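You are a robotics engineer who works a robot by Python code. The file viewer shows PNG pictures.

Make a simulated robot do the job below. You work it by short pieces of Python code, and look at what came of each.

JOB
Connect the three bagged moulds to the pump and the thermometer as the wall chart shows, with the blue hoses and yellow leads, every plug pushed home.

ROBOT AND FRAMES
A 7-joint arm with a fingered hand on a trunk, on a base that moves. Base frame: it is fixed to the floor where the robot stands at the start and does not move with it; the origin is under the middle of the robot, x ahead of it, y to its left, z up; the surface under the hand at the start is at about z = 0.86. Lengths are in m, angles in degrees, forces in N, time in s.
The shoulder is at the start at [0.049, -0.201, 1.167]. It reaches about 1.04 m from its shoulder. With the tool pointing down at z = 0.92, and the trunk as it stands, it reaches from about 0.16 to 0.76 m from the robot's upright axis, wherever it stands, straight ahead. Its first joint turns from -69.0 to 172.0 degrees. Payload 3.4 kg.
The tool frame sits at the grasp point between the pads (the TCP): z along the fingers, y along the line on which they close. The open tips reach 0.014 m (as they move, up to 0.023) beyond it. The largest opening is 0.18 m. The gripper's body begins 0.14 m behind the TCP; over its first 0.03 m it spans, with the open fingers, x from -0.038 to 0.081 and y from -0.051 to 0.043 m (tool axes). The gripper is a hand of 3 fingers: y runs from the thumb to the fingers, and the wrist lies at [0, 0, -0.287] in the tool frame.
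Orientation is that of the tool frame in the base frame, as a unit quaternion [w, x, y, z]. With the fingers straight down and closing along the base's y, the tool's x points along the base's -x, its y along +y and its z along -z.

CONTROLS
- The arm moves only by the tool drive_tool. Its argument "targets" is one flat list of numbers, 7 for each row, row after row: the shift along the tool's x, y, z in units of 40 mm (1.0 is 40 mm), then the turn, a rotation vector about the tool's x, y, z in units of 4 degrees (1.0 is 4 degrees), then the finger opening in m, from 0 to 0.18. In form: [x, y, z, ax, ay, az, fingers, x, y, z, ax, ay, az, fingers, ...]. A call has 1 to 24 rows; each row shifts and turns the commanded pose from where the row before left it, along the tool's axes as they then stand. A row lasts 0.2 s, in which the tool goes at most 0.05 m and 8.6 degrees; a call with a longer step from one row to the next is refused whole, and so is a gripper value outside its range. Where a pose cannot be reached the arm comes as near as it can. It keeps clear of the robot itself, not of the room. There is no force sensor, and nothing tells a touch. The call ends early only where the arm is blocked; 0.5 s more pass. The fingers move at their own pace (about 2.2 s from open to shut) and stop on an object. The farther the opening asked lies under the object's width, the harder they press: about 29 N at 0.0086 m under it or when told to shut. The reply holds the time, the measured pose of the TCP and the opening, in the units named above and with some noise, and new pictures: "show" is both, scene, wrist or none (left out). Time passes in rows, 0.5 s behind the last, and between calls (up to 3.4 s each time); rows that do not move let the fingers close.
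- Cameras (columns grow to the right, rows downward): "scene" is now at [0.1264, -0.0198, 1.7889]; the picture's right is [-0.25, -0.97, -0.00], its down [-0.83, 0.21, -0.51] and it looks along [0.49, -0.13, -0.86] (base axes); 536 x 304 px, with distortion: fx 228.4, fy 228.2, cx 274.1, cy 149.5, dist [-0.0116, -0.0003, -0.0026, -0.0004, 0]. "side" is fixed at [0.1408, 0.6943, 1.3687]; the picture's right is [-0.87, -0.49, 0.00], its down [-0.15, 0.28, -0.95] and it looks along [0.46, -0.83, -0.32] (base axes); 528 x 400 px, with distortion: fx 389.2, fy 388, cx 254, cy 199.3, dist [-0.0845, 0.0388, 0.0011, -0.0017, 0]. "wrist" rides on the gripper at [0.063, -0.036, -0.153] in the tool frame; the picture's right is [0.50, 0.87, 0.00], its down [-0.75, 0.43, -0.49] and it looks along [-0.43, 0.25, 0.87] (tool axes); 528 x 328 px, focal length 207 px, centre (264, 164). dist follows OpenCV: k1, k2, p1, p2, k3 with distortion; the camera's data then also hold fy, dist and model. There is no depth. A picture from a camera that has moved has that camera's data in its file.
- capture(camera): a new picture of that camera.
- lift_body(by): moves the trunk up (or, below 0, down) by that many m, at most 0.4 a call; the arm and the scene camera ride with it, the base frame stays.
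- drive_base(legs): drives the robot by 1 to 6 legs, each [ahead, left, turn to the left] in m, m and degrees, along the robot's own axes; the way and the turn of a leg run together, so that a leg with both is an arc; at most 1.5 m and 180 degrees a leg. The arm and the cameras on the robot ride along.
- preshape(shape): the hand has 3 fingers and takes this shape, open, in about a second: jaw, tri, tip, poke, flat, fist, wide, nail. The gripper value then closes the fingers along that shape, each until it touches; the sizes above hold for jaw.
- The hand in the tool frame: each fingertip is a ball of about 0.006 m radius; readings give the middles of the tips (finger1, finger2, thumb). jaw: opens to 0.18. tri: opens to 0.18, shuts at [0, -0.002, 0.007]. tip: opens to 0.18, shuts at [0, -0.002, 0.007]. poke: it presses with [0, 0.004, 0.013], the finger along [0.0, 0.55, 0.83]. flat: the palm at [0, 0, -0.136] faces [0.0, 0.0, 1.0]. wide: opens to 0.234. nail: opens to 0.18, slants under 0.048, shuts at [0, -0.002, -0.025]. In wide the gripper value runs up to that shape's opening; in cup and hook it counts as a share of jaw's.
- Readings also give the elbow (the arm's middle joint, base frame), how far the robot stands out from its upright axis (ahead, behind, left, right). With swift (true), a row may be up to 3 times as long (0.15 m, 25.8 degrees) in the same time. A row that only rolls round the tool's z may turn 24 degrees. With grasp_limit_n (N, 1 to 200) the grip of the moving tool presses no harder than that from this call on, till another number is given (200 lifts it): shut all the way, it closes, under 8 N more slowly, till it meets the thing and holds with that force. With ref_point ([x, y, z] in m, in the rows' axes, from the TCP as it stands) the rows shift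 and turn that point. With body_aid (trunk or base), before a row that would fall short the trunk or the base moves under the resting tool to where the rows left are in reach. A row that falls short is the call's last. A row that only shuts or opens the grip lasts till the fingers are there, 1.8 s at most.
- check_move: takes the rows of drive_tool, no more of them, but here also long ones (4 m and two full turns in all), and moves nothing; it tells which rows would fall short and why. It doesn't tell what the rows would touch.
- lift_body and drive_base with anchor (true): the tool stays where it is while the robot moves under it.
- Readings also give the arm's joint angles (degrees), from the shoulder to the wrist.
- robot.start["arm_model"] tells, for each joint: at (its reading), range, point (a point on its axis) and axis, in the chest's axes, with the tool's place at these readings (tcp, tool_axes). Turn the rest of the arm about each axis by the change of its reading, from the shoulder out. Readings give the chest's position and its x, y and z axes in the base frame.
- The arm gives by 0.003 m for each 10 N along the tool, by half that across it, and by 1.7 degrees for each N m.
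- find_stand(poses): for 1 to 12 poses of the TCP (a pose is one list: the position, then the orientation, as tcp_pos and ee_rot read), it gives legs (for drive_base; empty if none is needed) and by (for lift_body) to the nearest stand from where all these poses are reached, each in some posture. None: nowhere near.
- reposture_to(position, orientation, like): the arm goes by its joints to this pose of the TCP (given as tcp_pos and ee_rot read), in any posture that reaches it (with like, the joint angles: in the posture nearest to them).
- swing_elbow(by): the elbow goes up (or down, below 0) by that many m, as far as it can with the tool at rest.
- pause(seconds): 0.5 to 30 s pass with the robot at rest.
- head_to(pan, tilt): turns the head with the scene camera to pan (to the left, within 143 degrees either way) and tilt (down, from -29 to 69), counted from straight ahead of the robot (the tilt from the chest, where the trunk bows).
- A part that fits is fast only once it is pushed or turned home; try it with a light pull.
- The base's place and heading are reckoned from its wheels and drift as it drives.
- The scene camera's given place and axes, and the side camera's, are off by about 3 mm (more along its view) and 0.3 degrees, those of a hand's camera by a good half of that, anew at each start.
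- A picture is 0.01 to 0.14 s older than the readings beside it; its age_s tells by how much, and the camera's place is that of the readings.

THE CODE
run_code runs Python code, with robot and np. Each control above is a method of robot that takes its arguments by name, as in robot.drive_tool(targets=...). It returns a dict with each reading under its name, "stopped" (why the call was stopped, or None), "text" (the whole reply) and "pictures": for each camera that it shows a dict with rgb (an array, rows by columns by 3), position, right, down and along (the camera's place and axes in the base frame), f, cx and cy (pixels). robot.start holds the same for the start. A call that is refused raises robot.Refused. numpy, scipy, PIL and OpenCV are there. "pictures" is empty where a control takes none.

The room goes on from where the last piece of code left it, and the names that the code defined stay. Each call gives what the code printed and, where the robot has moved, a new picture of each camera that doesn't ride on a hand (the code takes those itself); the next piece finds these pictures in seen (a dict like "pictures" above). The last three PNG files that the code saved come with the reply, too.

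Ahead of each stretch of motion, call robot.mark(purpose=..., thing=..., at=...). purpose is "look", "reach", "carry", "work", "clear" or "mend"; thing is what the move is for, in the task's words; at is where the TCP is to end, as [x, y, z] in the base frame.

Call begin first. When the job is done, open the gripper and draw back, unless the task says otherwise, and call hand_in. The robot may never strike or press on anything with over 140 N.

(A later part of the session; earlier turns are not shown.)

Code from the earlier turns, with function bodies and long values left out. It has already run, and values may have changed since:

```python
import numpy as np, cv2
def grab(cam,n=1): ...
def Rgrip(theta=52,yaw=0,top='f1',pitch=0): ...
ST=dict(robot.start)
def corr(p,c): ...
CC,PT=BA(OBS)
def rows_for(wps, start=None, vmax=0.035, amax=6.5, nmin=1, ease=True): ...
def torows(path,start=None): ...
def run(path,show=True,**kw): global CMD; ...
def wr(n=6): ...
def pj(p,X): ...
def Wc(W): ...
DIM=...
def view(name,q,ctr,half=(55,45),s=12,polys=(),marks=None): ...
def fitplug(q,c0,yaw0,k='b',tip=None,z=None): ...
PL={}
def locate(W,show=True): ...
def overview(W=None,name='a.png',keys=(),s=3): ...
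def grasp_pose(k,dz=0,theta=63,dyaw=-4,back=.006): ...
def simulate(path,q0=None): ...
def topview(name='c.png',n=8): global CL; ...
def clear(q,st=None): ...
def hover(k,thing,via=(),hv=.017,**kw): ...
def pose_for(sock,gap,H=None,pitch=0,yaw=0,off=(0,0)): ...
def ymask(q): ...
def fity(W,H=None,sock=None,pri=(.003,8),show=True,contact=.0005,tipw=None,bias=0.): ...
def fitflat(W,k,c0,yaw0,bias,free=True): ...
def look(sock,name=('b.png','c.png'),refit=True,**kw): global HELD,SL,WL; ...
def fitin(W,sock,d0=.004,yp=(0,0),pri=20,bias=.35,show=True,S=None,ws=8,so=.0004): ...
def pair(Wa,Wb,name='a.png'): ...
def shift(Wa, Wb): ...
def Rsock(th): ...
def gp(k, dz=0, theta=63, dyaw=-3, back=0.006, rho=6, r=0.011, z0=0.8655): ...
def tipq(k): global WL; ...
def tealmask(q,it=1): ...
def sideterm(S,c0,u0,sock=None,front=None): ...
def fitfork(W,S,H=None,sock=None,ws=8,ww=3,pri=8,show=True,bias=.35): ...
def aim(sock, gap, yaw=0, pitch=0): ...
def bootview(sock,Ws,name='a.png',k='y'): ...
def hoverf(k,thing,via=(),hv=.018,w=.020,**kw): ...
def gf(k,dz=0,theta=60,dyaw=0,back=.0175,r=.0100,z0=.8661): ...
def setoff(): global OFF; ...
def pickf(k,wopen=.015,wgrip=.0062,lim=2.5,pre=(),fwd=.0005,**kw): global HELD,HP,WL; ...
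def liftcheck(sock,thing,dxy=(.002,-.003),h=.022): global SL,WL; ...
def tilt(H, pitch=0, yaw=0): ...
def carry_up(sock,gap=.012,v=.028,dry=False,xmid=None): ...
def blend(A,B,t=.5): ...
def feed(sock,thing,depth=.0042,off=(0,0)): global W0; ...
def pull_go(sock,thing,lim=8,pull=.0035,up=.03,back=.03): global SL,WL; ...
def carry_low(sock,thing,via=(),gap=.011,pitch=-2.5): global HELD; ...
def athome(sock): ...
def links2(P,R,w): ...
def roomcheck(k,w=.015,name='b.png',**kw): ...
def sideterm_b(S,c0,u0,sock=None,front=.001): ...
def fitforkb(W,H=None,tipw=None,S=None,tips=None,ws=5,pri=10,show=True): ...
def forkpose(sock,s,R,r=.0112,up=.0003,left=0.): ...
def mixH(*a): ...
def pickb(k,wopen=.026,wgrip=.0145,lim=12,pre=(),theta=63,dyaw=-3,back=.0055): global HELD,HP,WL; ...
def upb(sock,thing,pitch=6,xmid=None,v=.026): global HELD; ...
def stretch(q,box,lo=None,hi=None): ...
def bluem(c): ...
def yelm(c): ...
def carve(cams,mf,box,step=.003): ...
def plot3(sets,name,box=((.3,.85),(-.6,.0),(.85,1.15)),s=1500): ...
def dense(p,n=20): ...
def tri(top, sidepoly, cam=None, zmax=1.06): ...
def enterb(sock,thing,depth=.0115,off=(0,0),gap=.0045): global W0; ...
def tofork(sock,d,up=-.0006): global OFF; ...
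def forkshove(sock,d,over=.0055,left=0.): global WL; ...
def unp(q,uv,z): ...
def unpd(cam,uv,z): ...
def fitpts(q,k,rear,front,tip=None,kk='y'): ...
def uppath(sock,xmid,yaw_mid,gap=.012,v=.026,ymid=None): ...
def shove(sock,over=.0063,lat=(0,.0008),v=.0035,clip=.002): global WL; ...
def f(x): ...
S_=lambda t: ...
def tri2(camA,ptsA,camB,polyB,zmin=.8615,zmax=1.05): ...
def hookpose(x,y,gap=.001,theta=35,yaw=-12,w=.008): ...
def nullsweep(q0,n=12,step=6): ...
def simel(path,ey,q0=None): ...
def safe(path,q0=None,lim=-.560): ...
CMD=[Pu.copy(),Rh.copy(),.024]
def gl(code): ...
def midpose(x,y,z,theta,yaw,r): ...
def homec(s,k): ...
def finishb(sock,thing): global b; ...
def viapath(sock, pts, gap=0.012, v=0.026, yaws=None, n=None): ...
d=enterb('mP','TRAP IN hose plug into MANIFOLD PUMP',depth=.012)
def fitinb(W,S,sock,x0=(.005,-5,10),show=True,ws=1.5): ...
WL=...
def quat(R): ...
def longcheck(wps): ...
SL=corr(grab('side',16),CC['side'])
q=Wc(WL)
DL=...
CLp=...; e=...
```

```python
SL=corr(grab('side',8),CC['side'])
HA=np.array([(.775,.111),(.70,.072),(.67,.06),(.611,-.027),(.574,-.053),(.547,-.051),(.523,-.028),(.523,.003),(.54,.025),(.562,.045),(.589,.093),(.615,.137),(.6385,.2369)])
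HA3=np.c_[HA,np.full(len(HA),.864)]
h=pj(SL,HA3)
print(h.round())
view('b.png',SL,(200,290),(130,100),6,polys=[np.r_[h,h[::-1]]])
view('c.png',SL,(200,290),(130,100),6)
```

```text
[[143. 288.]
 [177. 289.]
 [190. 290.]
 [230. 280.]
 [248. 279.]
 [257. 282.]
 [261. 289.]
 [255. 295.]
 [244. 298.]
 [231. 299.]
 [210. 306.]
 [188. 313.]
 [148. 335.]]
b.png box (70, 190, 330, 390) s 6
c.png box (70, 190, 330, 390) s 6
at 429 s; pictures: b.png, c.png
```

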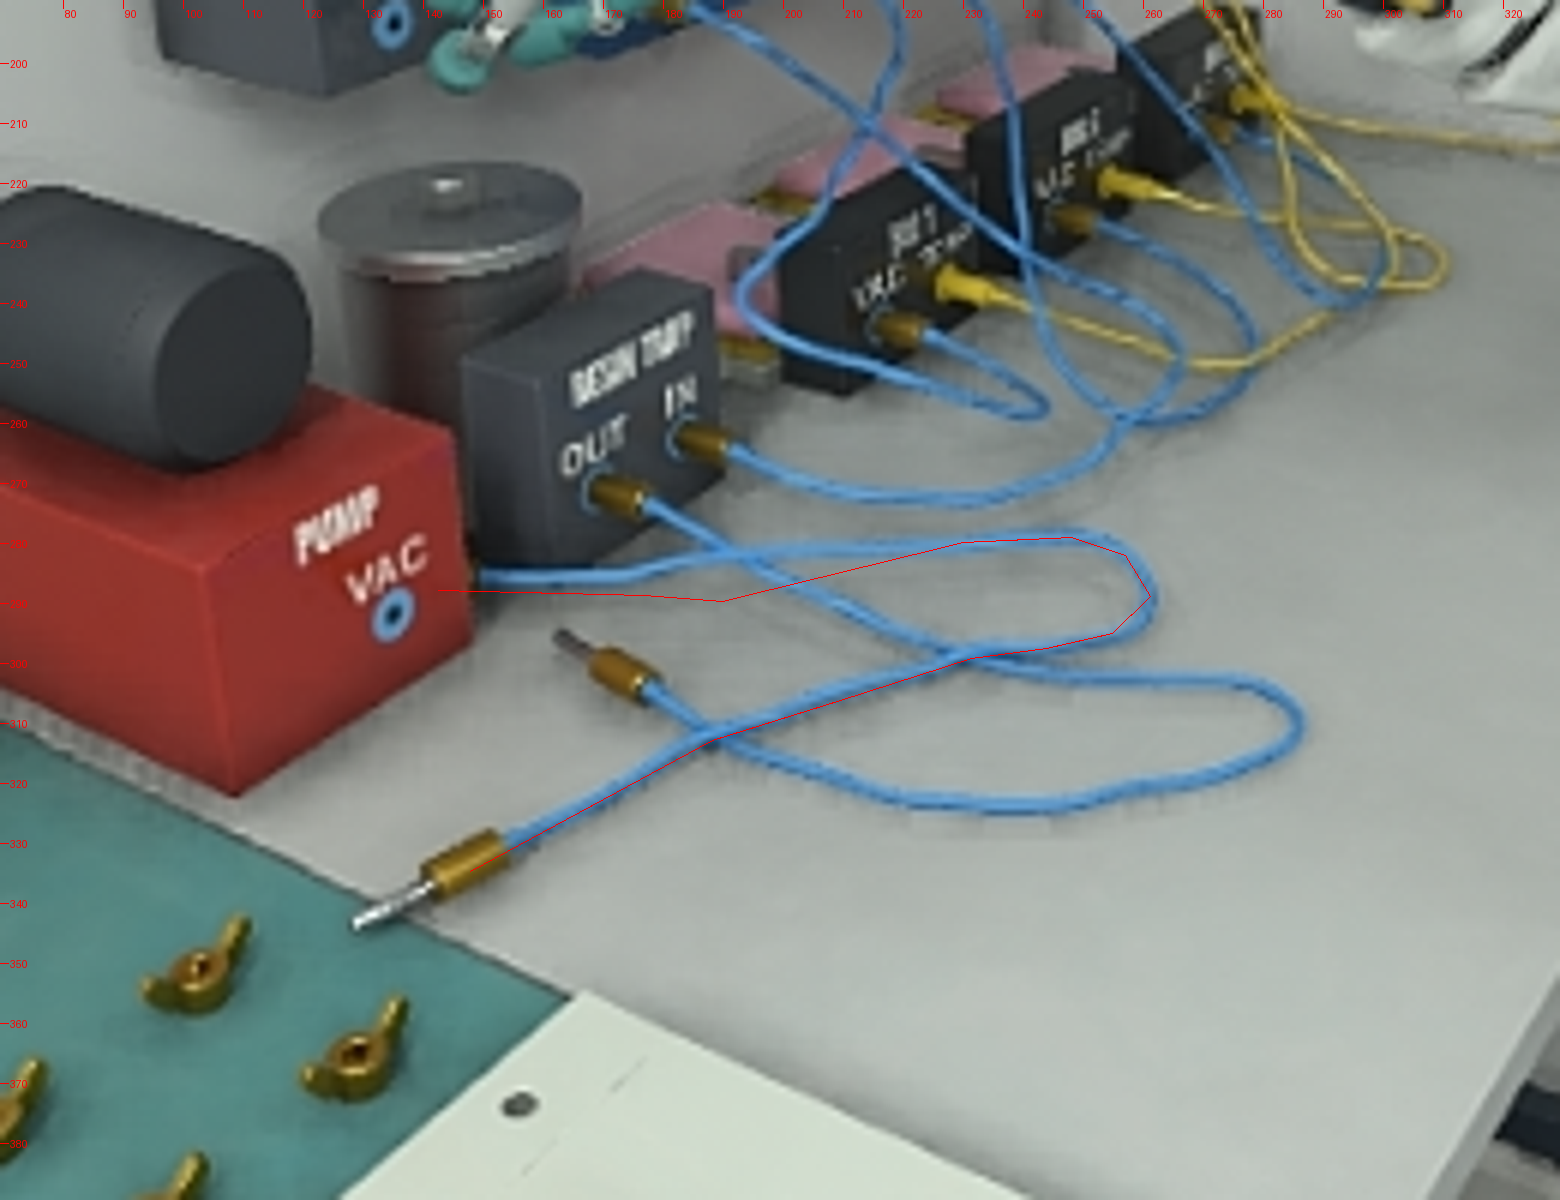

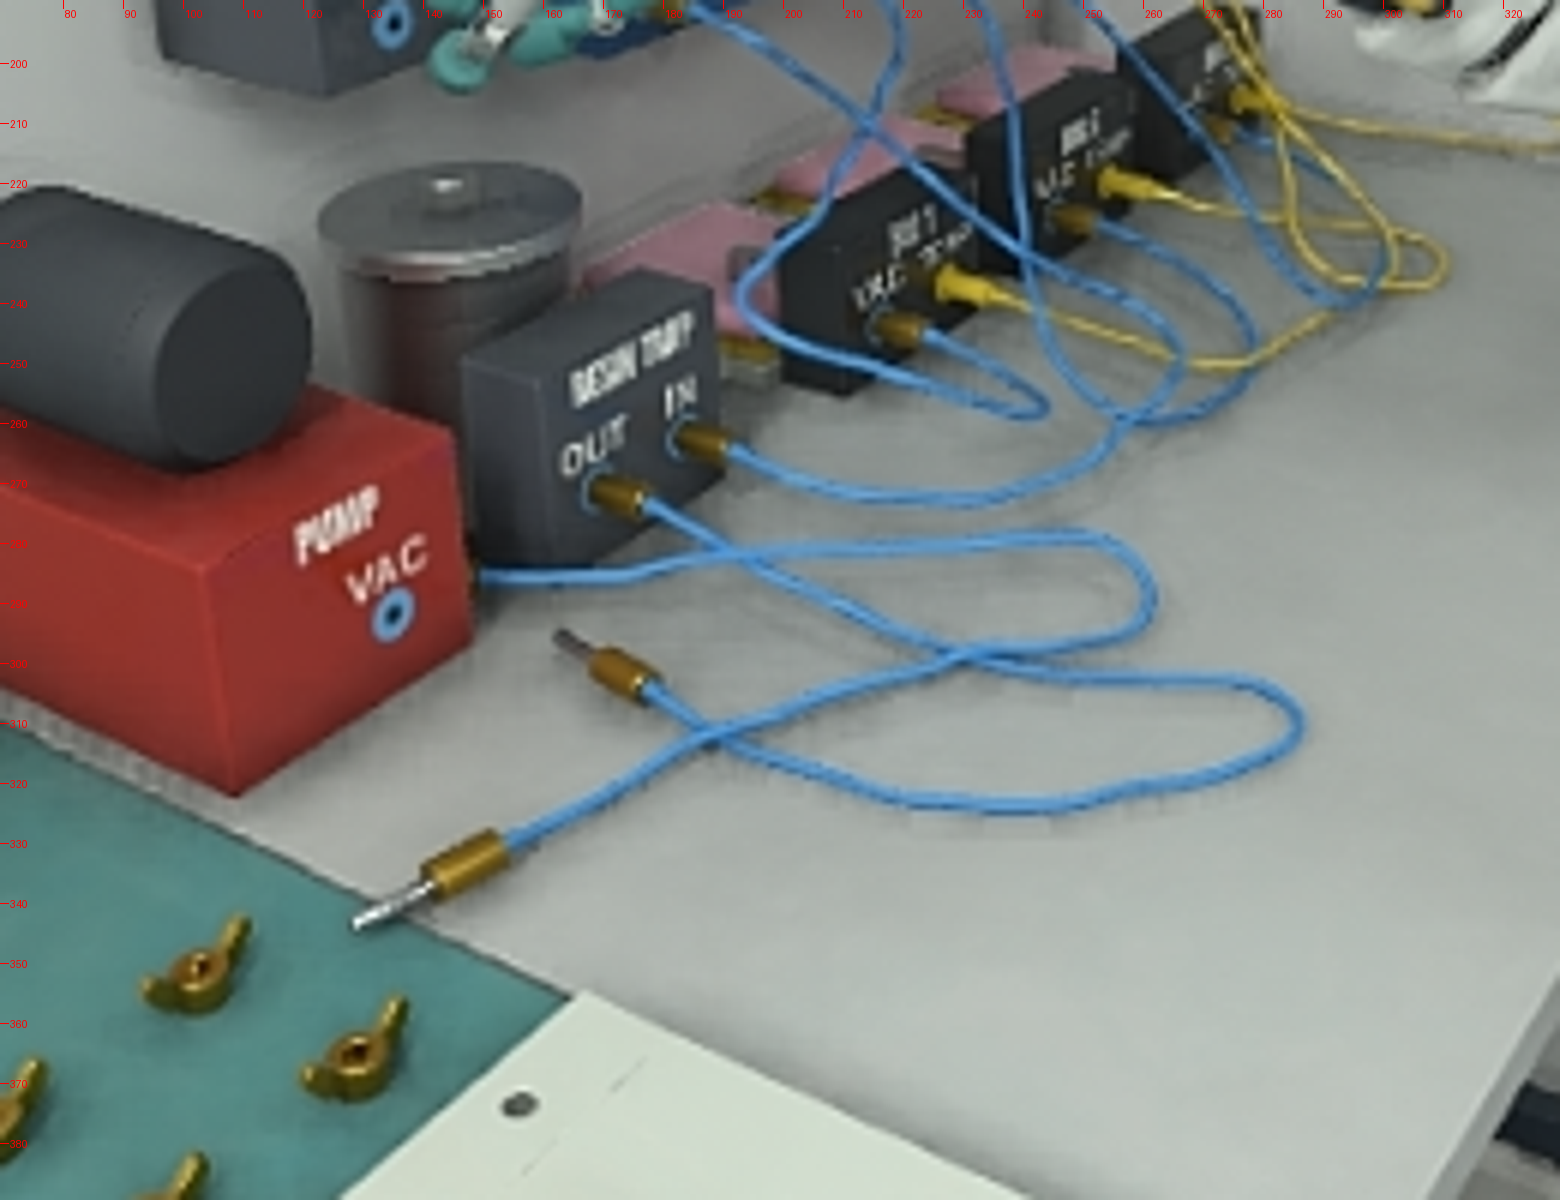

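```python
def hp(x,y,gap=.0015,theta=38,yaw=10,v=None,w=.008):
    P,R,w=hookpose(x,y,gap,theta,yaw,w);return (P,R,w) if v is None else (P,R,w,v)
app=[(np.array([.68,.055,1.085]),Rgrip(44,0),.008,.035),hp(.575,.02,.13,40,8,.035),hp(.556,.0,.045,38,10,.025)]
drag=[hp(.556,0,.0015,38,10,.012),hp(.50,-.025,.0015,36,10,.018),hp(.44,-.035,.0015,33,8,.02),hp(.39,-.015,.0015,30,5,.02),hp(.355,.04,.0015,28,0,.02),hp(.335,.10,.0015,26,0,.02)]
p1=rows_for(app);print(len(p1),safe(p1))
p2=rows_for(app+drag);qs=simulate(p2)
for p,q_ in list(zip(p2,qs))[::3]: print(p[0].round(3),clear(q_))
r=robot.check_move(targets=torows([w[:3] for w in app+drag]));print(r['text'] if isinstance(r,dict) else r)
print(ST['stands out'],ST['chest position'])
print([ (j['range']) for j in robot.start['arm_model']['joints']] if 'joints' in robot.start['arm_model'] else robot.start['arm_model'].keys())
```

```text
pred {'low': 0.211, 'ymin': -0.285, 'elbow': array([ 0.11, -0.21,  0.99]), 'q': array([ 10.,   5., -42., 114., -10., -85.,  92.])} min y -0.285 low 0.211
12 True
[0.753 0.059 1.091] {'low': 0.339, 'ymin': -0.17, 'elbow': array([ 0.29, -0.1 ,  1.11]), 'q': array([ 43., -12., -40.,  80., -15., -88., 104.])}
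[0.658 0.048 1.068] {'low': 0.336, 'ymin': -0.198, 'elbow': array([ 0.23, -0.13,  1.05]), 'q': array([ 31.,  -8., -41., 102., -13., -96.,  96.])}
[0.579 0.022 1.008] {'low': 0.292, 'ymin': -0.243, 'elbow': array([ 0.16, -0.17,  1.01]), 'q': array([ 18.,  -1., -42., 115., -12., -96.,  92.])}
[0.56  0.005 0.94 ] {'low': 0.23, 'ymin': -0.276, 'elbow': array([ 0.12, -0.21,  1.  ]), 'q': array([ 11.,   4., -42., 115., -10., -88.,  92.])}
[0.555 0.    0.895] {'low': 0.186, 'ymin': -0.289, 'elbow': array([ 0.1 , -0.22,  0.99]), 'q': array([  8.,   6., -42., 111., -11., -81.,  93.])}
[ 0.533 -0.01   0.876] {'low': 0.17, 'ymin': -0.301, 'elbow': array([ 0.08, -0.23,  0.99]), 'q': array([  5.,   8., -42., 113., -11., -80.,  94.])}
[ 0.482 -0.027  0.876] {'low': 0.177, 'ymin': -0.317, 'elbow': array([ 0.04, -0.25,  0.99]), 'q': array([ -1.,  10., -43., 120., -13., -83.,  94.])}
[ 0.425 -0.028  0.876] {'low': 0.186, 'ymin': -0.314, 'elbow': array([ 0.  , -0.24,  0.99]), 'q': array([ -6.,  10., -45., 125., -18., -88.,  96.])}
[0.379 0.003 0.876] {'low': 0.193, 'ymin': -0.28, 'elbow': array([-0.02, -0.21,  0.99]), 'q': array([ -9.,   5., -51., 125., -25., -93., 100.])}
[0.351 0.054 0.876] {'low': 0.196, 'ymin': -0.233, 'elbow': array([-0.03, -0.16,  0.99]), 'q': array([-10.,  -2., -56., 120., -32., -97., 105.])}
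[0.336 0.101 0.876] {'low': 0.2, 'ymin': -0.198, 'elbow': array([-0.03, -0.13,  0.99]), 'q': array([-10.,  -7., -60., 115., -34., -98., 108.])}
every row is in reach
fingertips at the last pose, as now bent (base frame): [[0.352, 0.099, 0.876], [0.333, 0.087, 0.867], [0.333, 0.111, 0.867]]
[0.794, 0.256, 0.238, 0.273] [0.0051, -0.0016, 1.3687]
dict_keys(['at', 'range', 'point', 'axis', 'slides', 'tcp', 'tool_axes'])
at 429 s; pictures: scene, side
```

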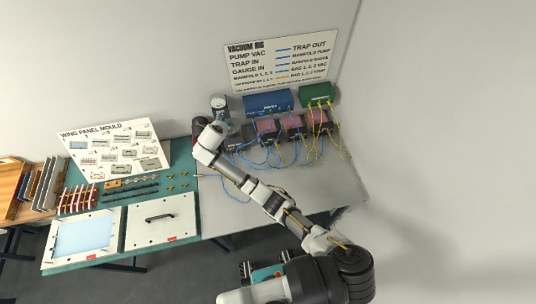

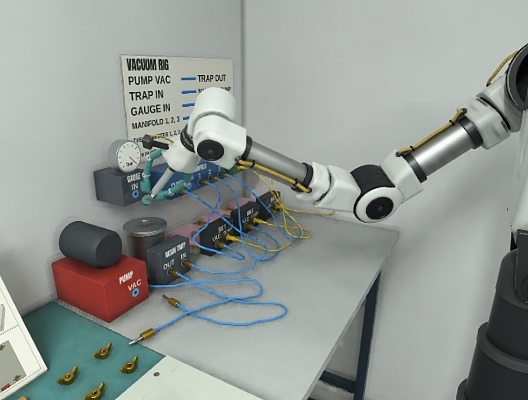

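```python
robot.mark(purpose='mend',thing='fallen gauge hose',at=drag[0][0].tolist())
run(p1)
WL=wr(6);locate(WL,show=False);overview();topview('c.png')
```

```text
t 432.3 stop None tcp [0.5564, -0.0009, 0.9192] err mm [ 1.1 -1.3 -0.3] deg [ 0.2  0.  -0.1] w 0.0065 
   q [9.8, 5.1, -41.8, 113.3, -10.0, -84.8, 92.2] elb [0.1093, -0.2161, 0.9923] tips [[0.0078, 0.0048, 0.0073], [-0.0091, 0.0048, 0.0066], [0.0, -0.0096, 0.008]]
a.png box (0, 0, 528, 328) s 3
at 432 s; pictures: scene, side, a.png, c.png
```

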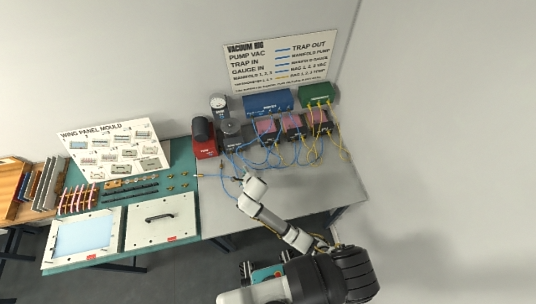

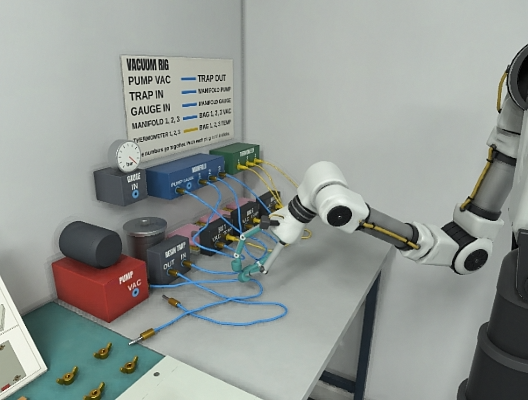

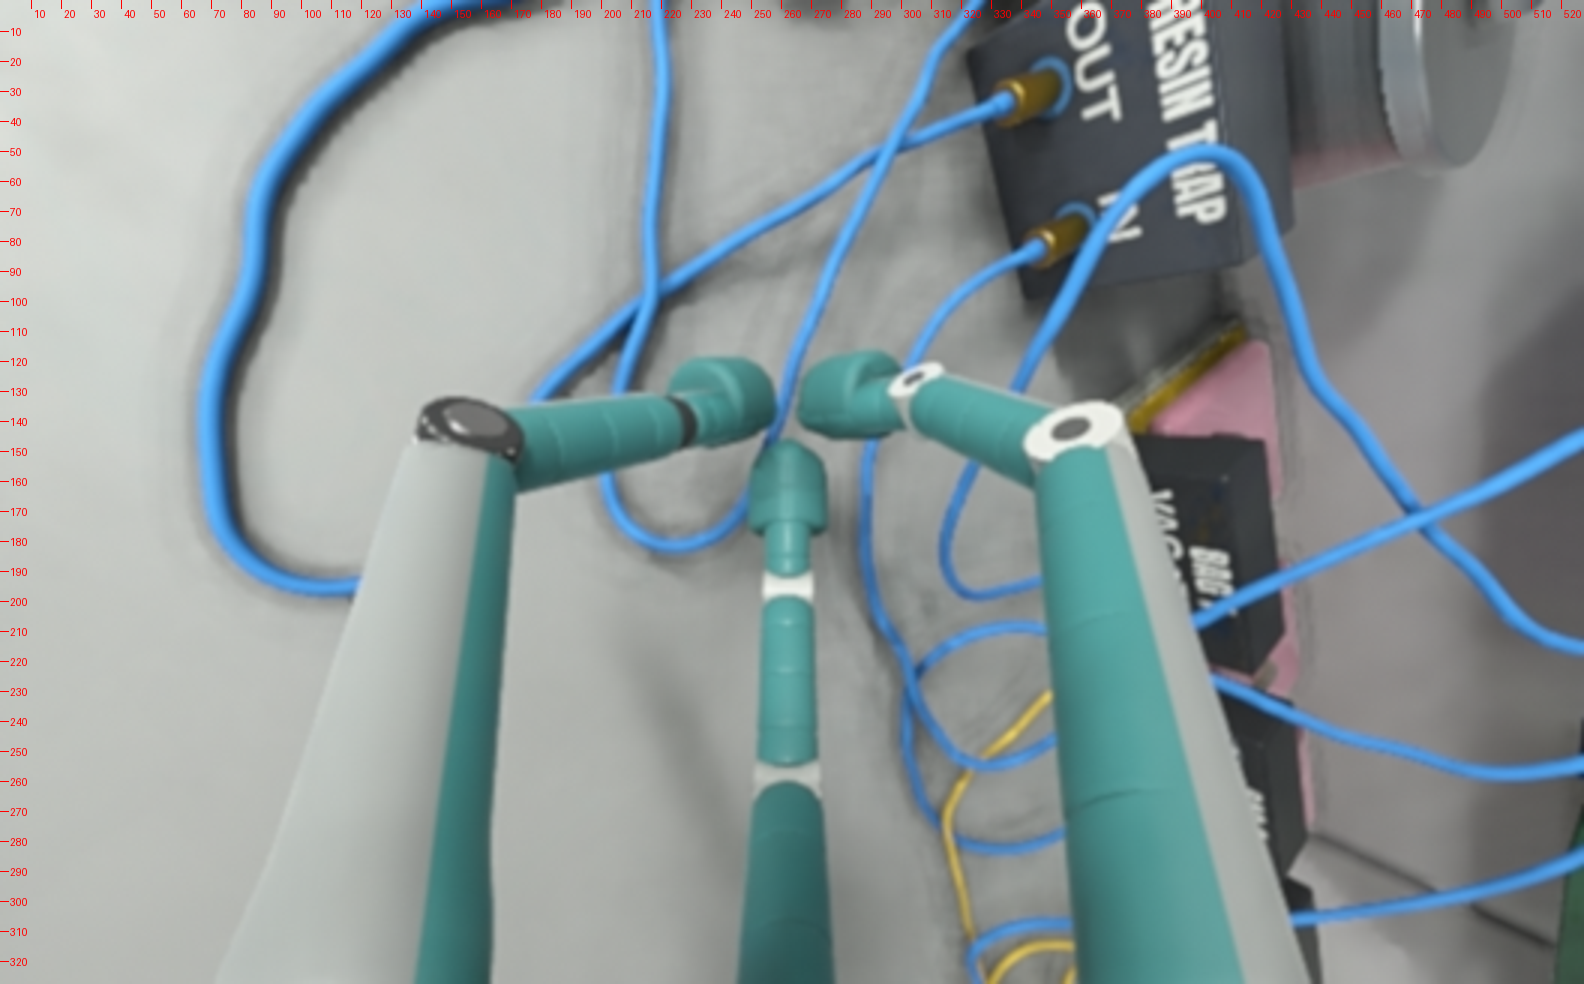

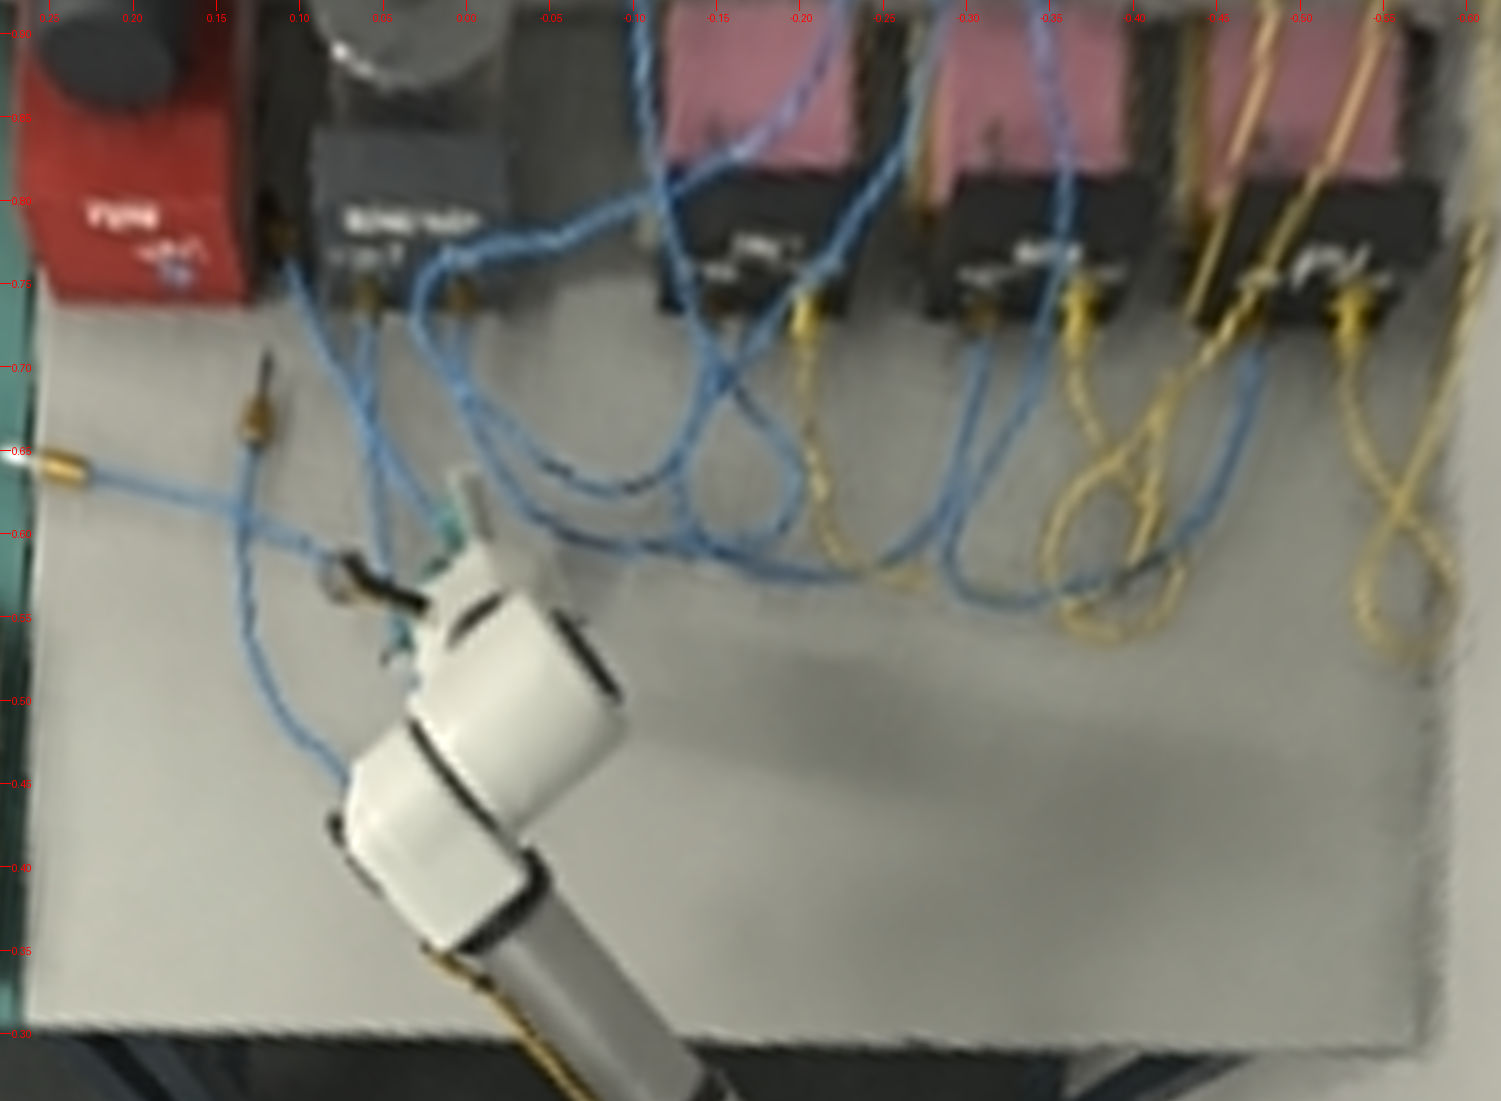

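```python
q=Wc(WL)
for px in [(311,17),(297,50),(280,80),(265,118),(257,145),(247,170),(226,182),(206,172),(203,158),(208,128),(217,98),(218,40),(178,132),(115,195),(85,190),(70,150)]:
    print(px,[np.round(unp(q,*px,z),3).tolist() if False else np.round(q['position']+(d:=q['along']+(px[0]-q['cx'])/q['f']*q['right']+(px[1]-q['cy'])/q['f']*q['down'])*((z-q['position'][2])/d[2]),3).tolist() for z in (.863,.873)])
```

```text
(311, 17) [[0.718, 0.087, 0.863], [0.706, 0.085, 0.873]]
(297, 50) [[0.68, 0.059, 0.863], [0.67, 0.058, 0.873]]
(280, 80) [[0.641, 0.036, 0.863], [0.633, 0.037, 0.873]]
(265, 118) [[0.604, 0.007, 0.863], [0.598, 0.009, 0.873]]
(257, 145) [[0.581, -0.016, 0.863], [0.576, -0.012, 0.873]]
(247, 170) [[0.557, -0.034, 0.863], [0.553, -0.03, 0.873]]
(226, 182) [[0.53, -0.032, 0.863], [0.528, -0.028, 0.873]]
(206, 172) [[0.517, -0.012, 0.863], [0.515, -0.009, 0.873]]
(203, 158) [[0.521, 0.002, 0.863], [0.519, 0.004, 0.873]]
(208, 128) [[0.54, 0.025, 0.863], [0.537, 0.026, 0.873]]
(217, 98) [[0.562, 0.046, 0.863], [0.558, 0.047, 0.873]]
(218, 40) [[0.588, 0.093, 0.863], [0.582, 0.091, 0.873]]
(178, 132) [[0.513, 0.034, 0.863], [0.512, 0.034, 0.873]]
(115, 195) [[0.446, 0.011, 0.863], [0.447, 0.013, 0.873]]
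(85, 190) [[0.433, 0.025, 0.863], [0.435, 0.026, 0.873]]
(70, 150) [[0.441, 0.055, 0.863], [0.443, 0.055, 0.873]]
at 432 s; pictures: none, as the robot has not moved
```

```python
d1=[hp(.551,0,.012,38,10,.016),hp(.549,-.001,.0015,38,10,.008),hp(.50,-.018,.0015,36,10,.016),hp(.45,-.025,.0015,33,8,.016),hp(.405,-.012,.0015,31,5,.016)]
robot.mark(purpose='mend',thing='fallen gauge hose',at=hp(.335,.10,theta=26,yaw=0)[0].tolist())
p=rows_for(d1)
if safe(p): run(p)
WL=wr(4);SL=corr(grab('side',6),CC['side']);view('b.png',SL,(220,290),(150,100),5);topview('c.png')
```

```text
pred {'low': 0.189, 'ymin': -0.294, 'elbow': array([-0.01, -0.22,  0.98]), 'q': array([ -7.,   7., -48., 125., -21., -91.,  98.])} min y -0.31 low 0.167
t 435.8 stop None tcp [0.4052, -0.0123, 0.8762] err mm [-0.2 -0.9  0.2] deg [0.  0.1 0.1] w 0.0071 
   q [-7.2, 6.9, -47.9, 124.5, -21.5, -90.7, 98.1] elb [-0.0056, -0.2238, 0.9836] tips [[0.0078, 0.0048, 0.0073], [-0.0091, 0.0048, 0.0066], [0.0005, -0.01, 0.0065]]
b.png box (70, 190, 370, 390) s 5
at 436 s; pictures: scene, side, b.png, c.png
```

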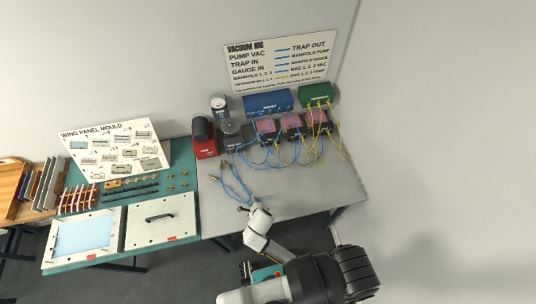

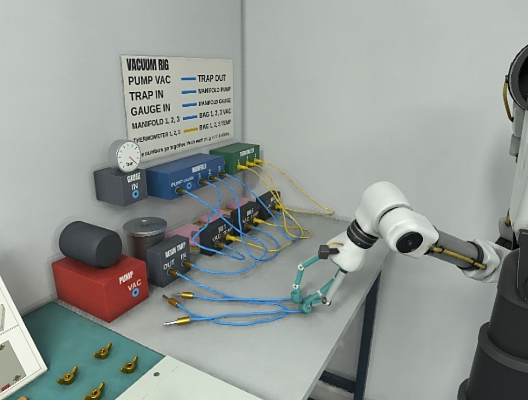

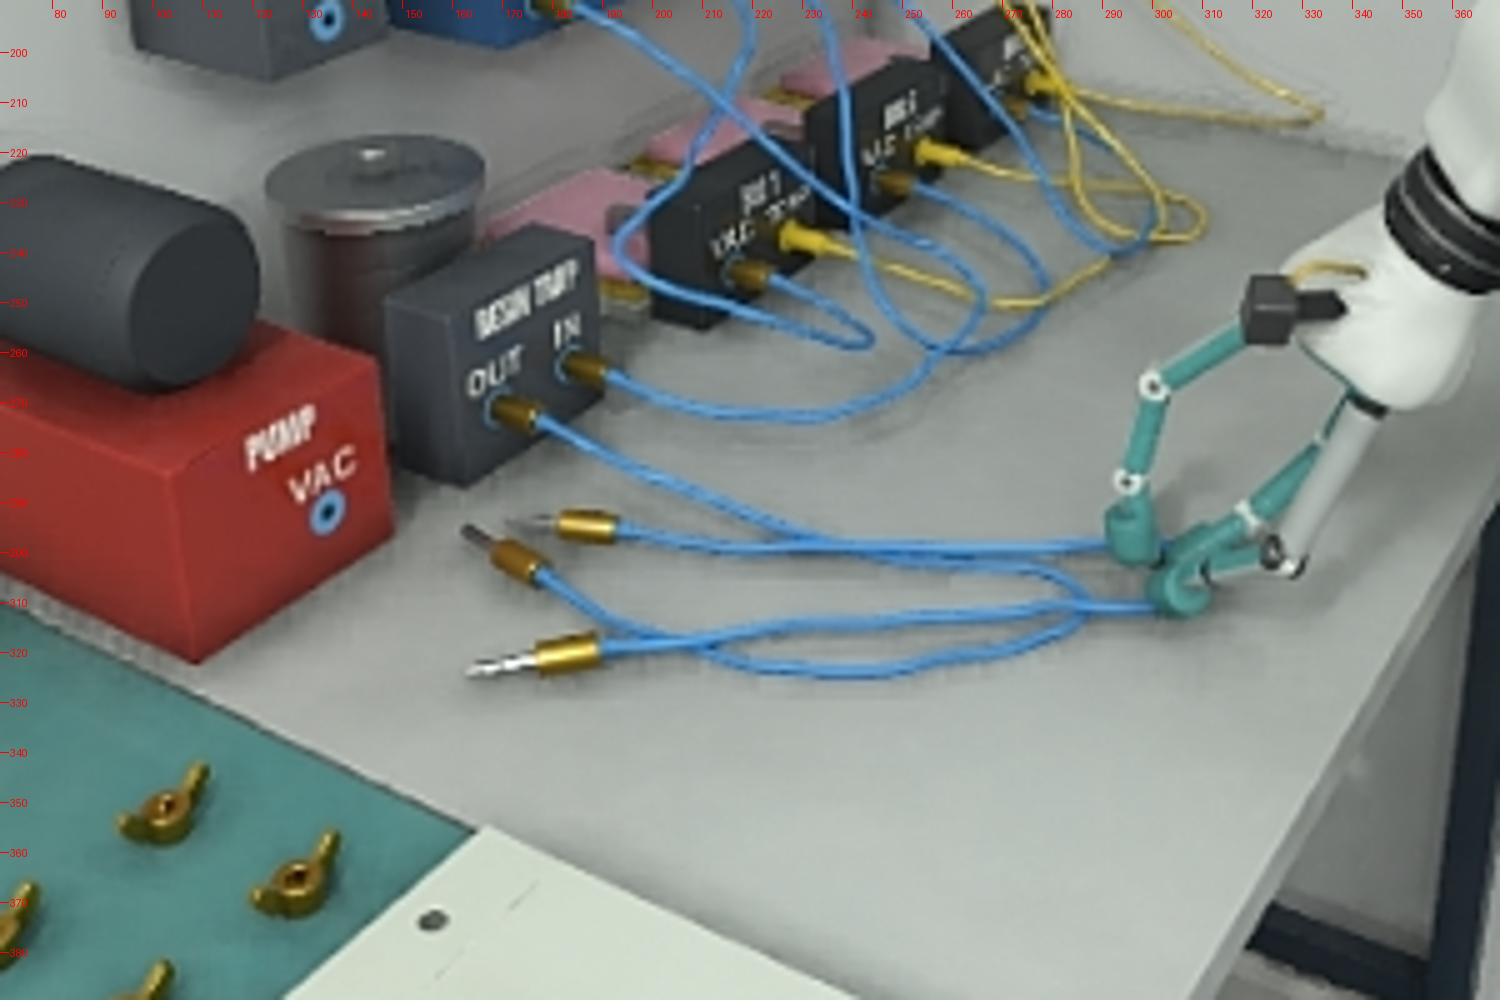

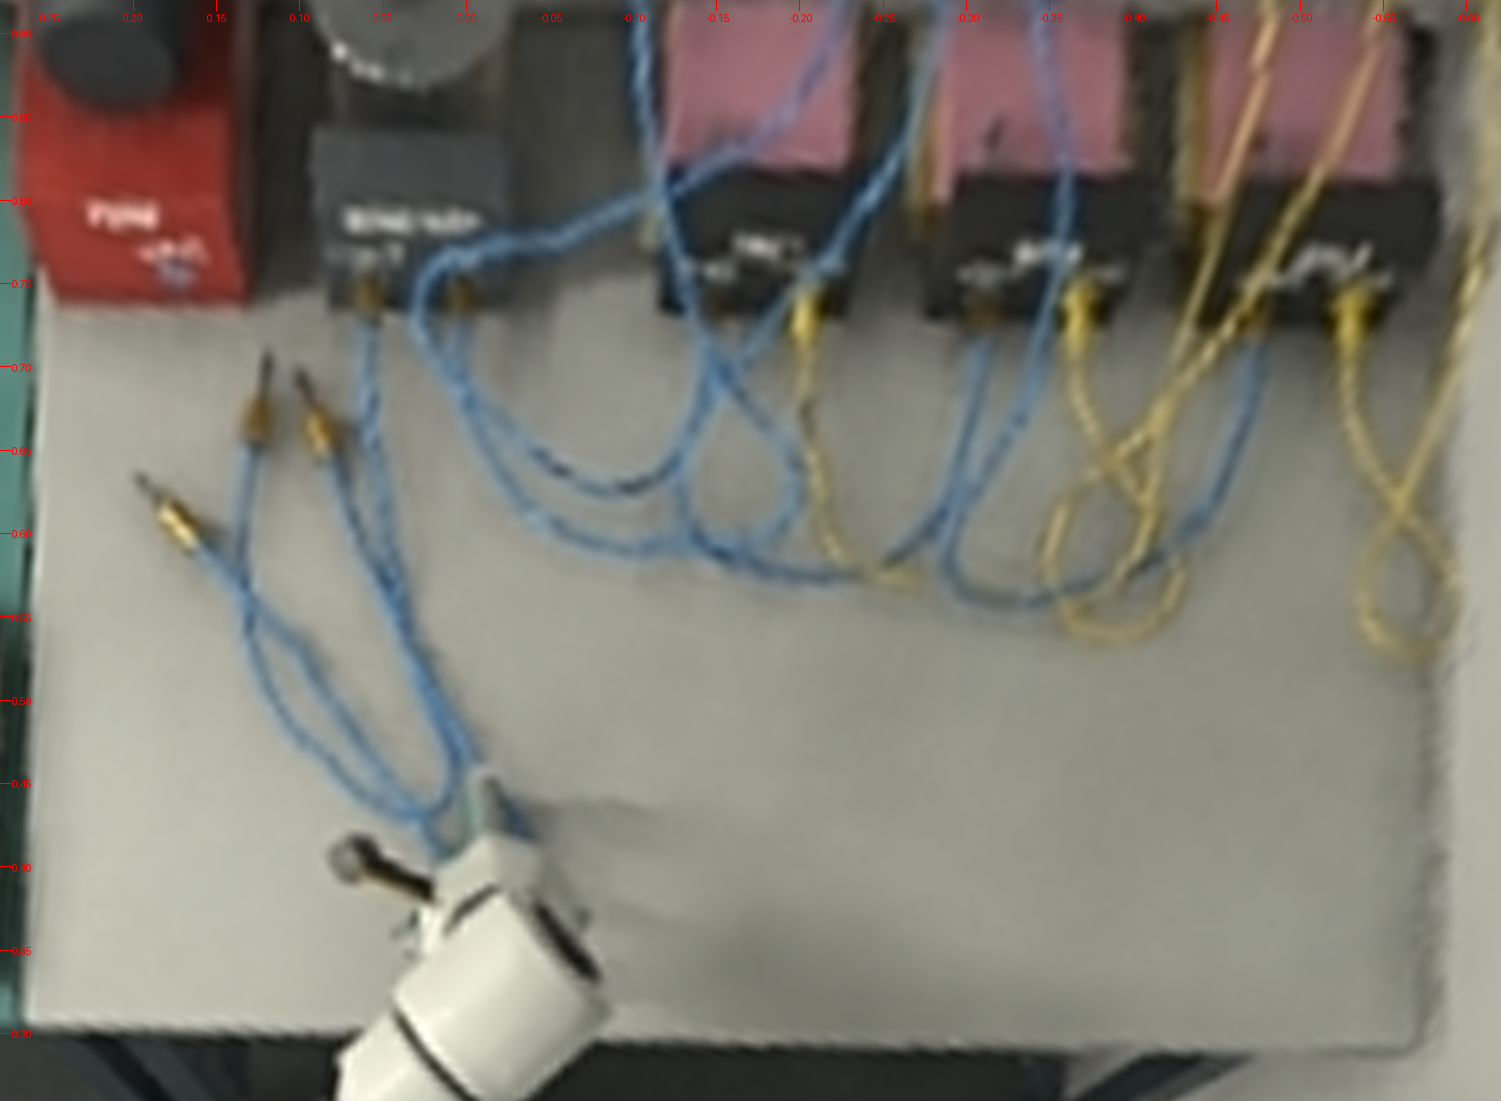

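```python
d2=[hp(.389,.03,.0015,30,3,.016),hp(.376,.08,.0015,29,0,.016),hp(.356,.108,.0015,28,0,.016),hp(.326,.103,.0015,27,0,.014)]
p=rows_for(d2)
if safe(p): run(p)
WL=wr(4);SL=corr(grab('side',6),CC['side']);view('b.png',SL,(240,300),(150,100),5);topview('c.png')
```

```text
pred {'low': 0.196, 'ymin': -0.202, 'elbow': array([-0.04, -0.13,  0.99]), 'q': array([-11.,  -6., -61., 115., -36., -97., 109.])} min y -0.288 low 0.189
t 438.7 stop None tcp [0.3271, 0.1028, 0.8778] err mm [ 0.1 -0.7  1.9] deg [ 0.1 -0.3 -0. ] w 0.0076 
   q [1.4, 2.2, -71.4, 116.9, -24.7, -104.6, 123.0] elb [0.0385, -0.1861, 0.9839] tips [[0.0078, 0.0048, 0.0073], [-0.0091, 0.0048, 0.0066], [0.0003, -0.0109, 0.0084]]
b.png box (90, 200, 390, 400) s 5
at 439 s; pictures: scene, side, b.png, c.png
```

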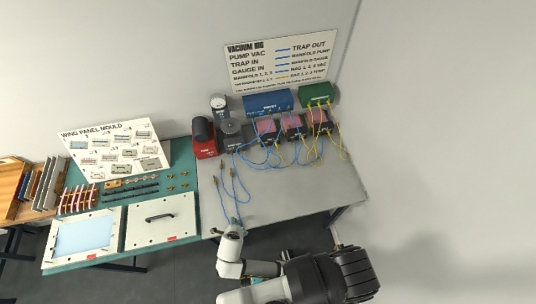

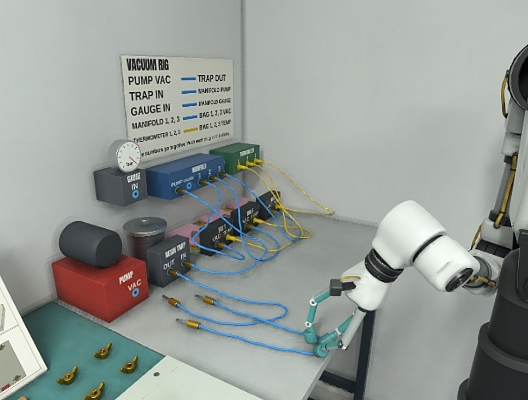

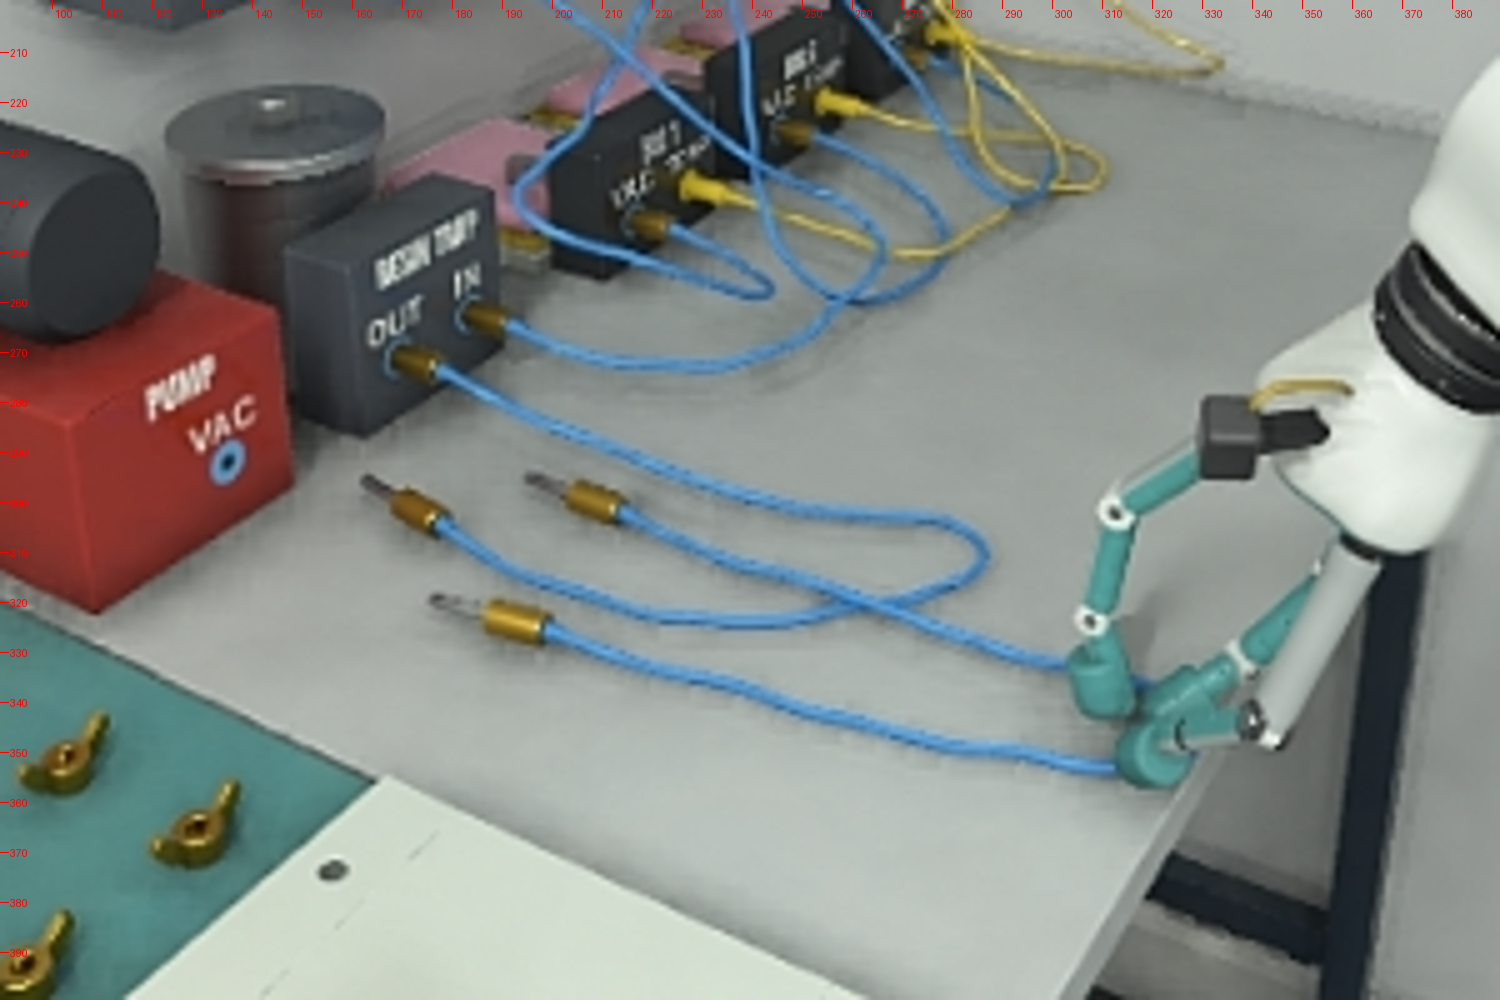

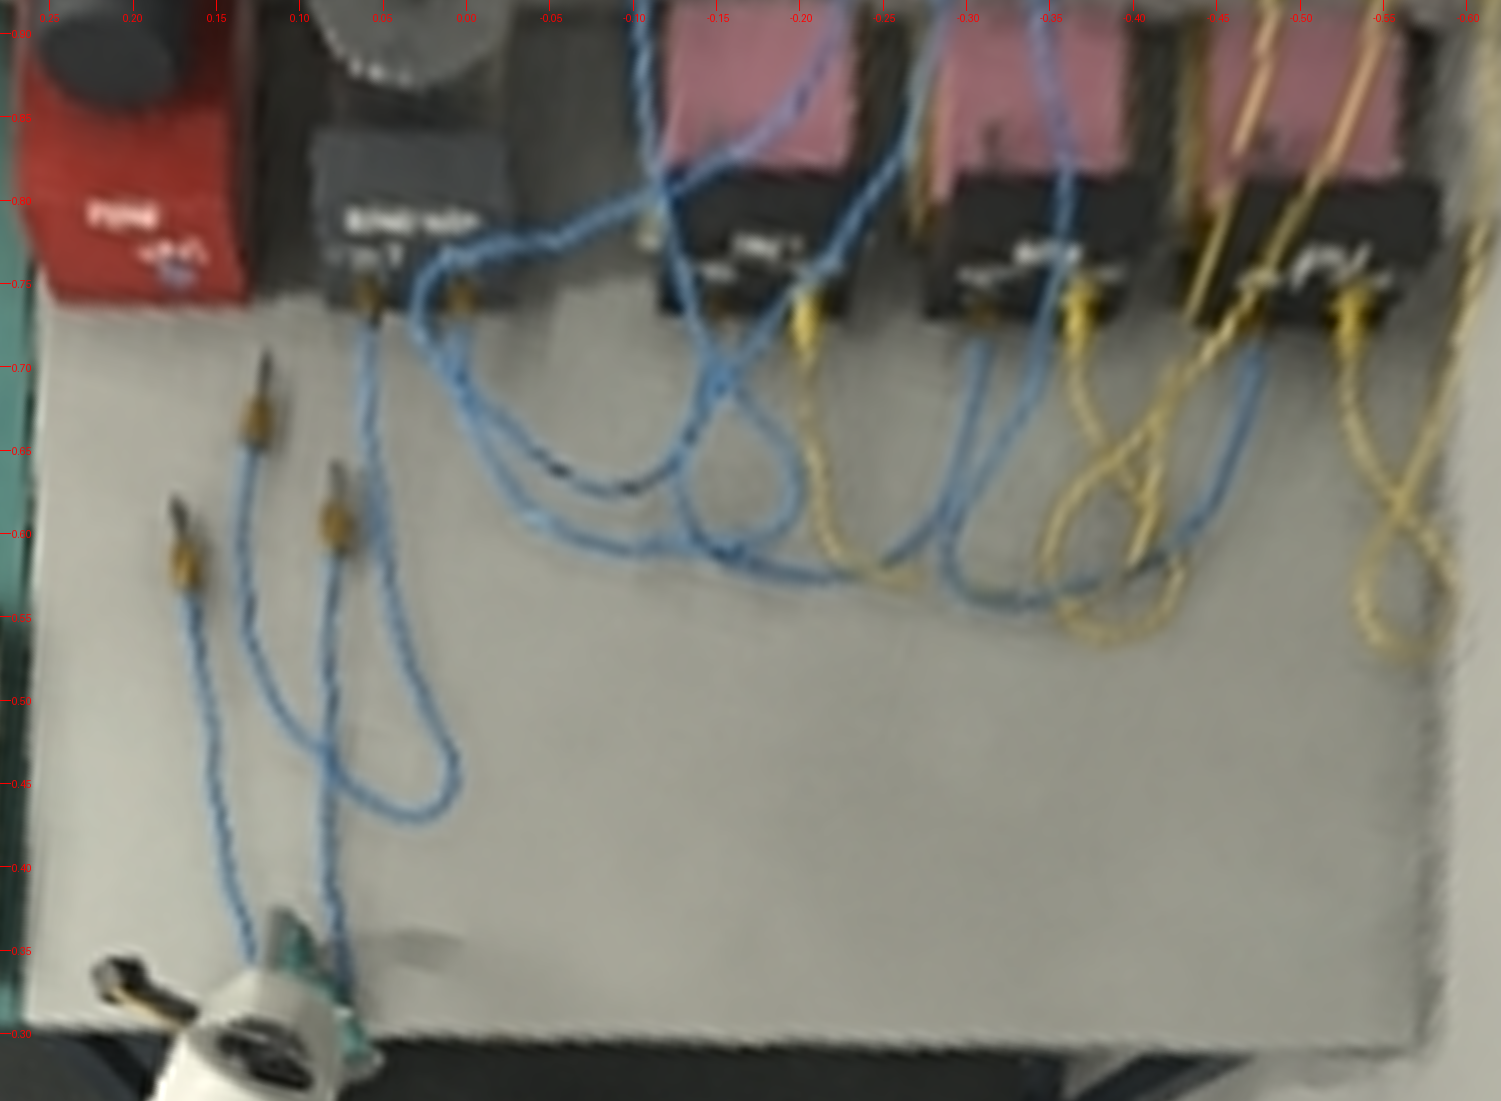

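```python
print(robot.start['arm_model']['range'])
PL['A1']=(np.array([.6065,.078,.86+DIM['b']['R']]),0.);PL['A0']=(np.array([.58,.169,.86+DIM['b']['R']]),10.)
for k in ('A1','A0','B0'):
    try: print(k,fitplug(SL,*PL[k]))
    except Exception as e: print(k,e)
via=[hp(.338,.103,.004,27,0,.012),hp(.36,.10,.035,31,0,.025),hp(.46,.088,.06,46,-2,.035,w=.026)]
Pg,Rg=grasp_pose('A1',dz=.017,dyaw=-4,theta=61)
path=rows_for(via+[(Pg+[0,0,.022],Rg,.026),(Pg,Rg,.026,.015)])
for p,q_ in list(zip(path,simulate(path)))[::2]: print(p[0].round(3),clear(q_))
print(clear(simulate(path)[-1]))
```

```text
[[-66.0, 170.0], [-23.0, 147.0], [-147.0, 147.0], [2.0, 144.0], [-164.0, 164.0], [-115.0, 115.0], [-172.0, 172.0]]
A1 (array([0.6019, 0.0776, 0.8671]), np.float64(-0.671614121466557))
A0 (array([0.5791, 0.1667, 0.8671]), np.float64(8.471175708478958))
B0 (array([0.6667, 0.1239, 0.8671]), np.float64(-9.164354227035489))
[0.333 0.104 0.877] {'low': 0.192, 'ymin': -0.252, 'elbow': array([ 0.04, -0.18,  0.98]), 'q': array([   2.,    2.,  -71.,  116.,  -24., -105.,  123.])}
[0.36  0.101 0.909] {'low': 0.21, 'ymin': -0.248, 'elbow': array([ 0.06, -0.18,  0.99]), 'q': array([   5.,    1.,  -70.,  118.,  -25., -106.,  121.])}
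[0.426 0.093 0.928] {'low': 0.19, 'ymin': -0.262, 'elbow': array([ 0.09, -0.19,  0.99]), 'q': array([  9.,   3., -70., 114., -29., -99., 123.])}
[0.494 0.086 0.932] {'low': 0.154, 'ymin': -0.276, 'elbow': array([ 0.12, -0.21,  1.  ]), 'q': array([ 14.,   5., -68., 108., -32., -90., 127.])}
[0.563 0.08  0.92 ] {'low': 0.106, 'ymin': -0.282, 'elbow': array([ 0.15, -0.21,  1.01]), 'q': array([ 18.,   6., -68.,  97., -35., -80., 134.])}
[0.598 0.078 0.899] {'low': 0.067, 'ymin': -0.281, 'elbow': array([ 0.16, -0.21,  1.01]), 'q': array([ 20.,   6., -68.,  88., -39., -73., 140.])}
{'low': 0.059, 'ymin': -0.281, 'elbow': array([ 0.16, -0.21,  1.01]), 'q': array([ 20.,   6., -68.,  87., -39., -72., 141.])}
at 439 s; pictures: none, as the robot has not moved
```

```python
PL['A1']=(np.array([.604,.0778,.8671]),-.5)
ok=hover('A1','blue hose plug for MANIFOLD GAUGE',via=via,dyaw=-4,theta=61)
setoff();roomcheck('A1',w=.026,theta=61,dyaw=-4,back=.0055,r=.0151,z0=.8685)
```

```text
predicted {'low': 0.059, 'ymin': -0.28, 'elbow': array([ 0.16, -0.21,  1.01]), 'q': array([ 20.,   6., -68.,  87., -39., -73., 141.])} min y -0.281 max j7 141.0
t 441.5 stop None tcp [0.5974, 0.0764, 0.8915] err mm [ 1.8 -1.  -0.3] deg [ 0.1  0.1 -0.1] w 0.0258 
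   q [19.5, 5.6, -67.7, 86.8, -39.8, -72.8, 141.0] elb [0.161, -0.2109, 1.0105] tips [[0.0168, 0.0094, 0.0073], [-0.0178, 0.0099, 0.0071], [0.0002, -0.0186, 0.0064]]
A1 (array([0.602 , 0.0793, 0.8671]), np.float64(-1.7198583664735538)) moved mm [-2.   1.5  0. ]
a.png box (192, 97, 302, 181) s 11
OFF [ 1.8711 -0.2058 -0.0174]
thumb least room 5.1 mm at link point 9 [0.558 0.123 0.875]
f2 least room -5.8 mm at link point 6 [0.568 0.047 0.867]
b.png box (100, 80, 360, 300) s 5
at 442 s; pictures: scene, side, a.png, b.png
```

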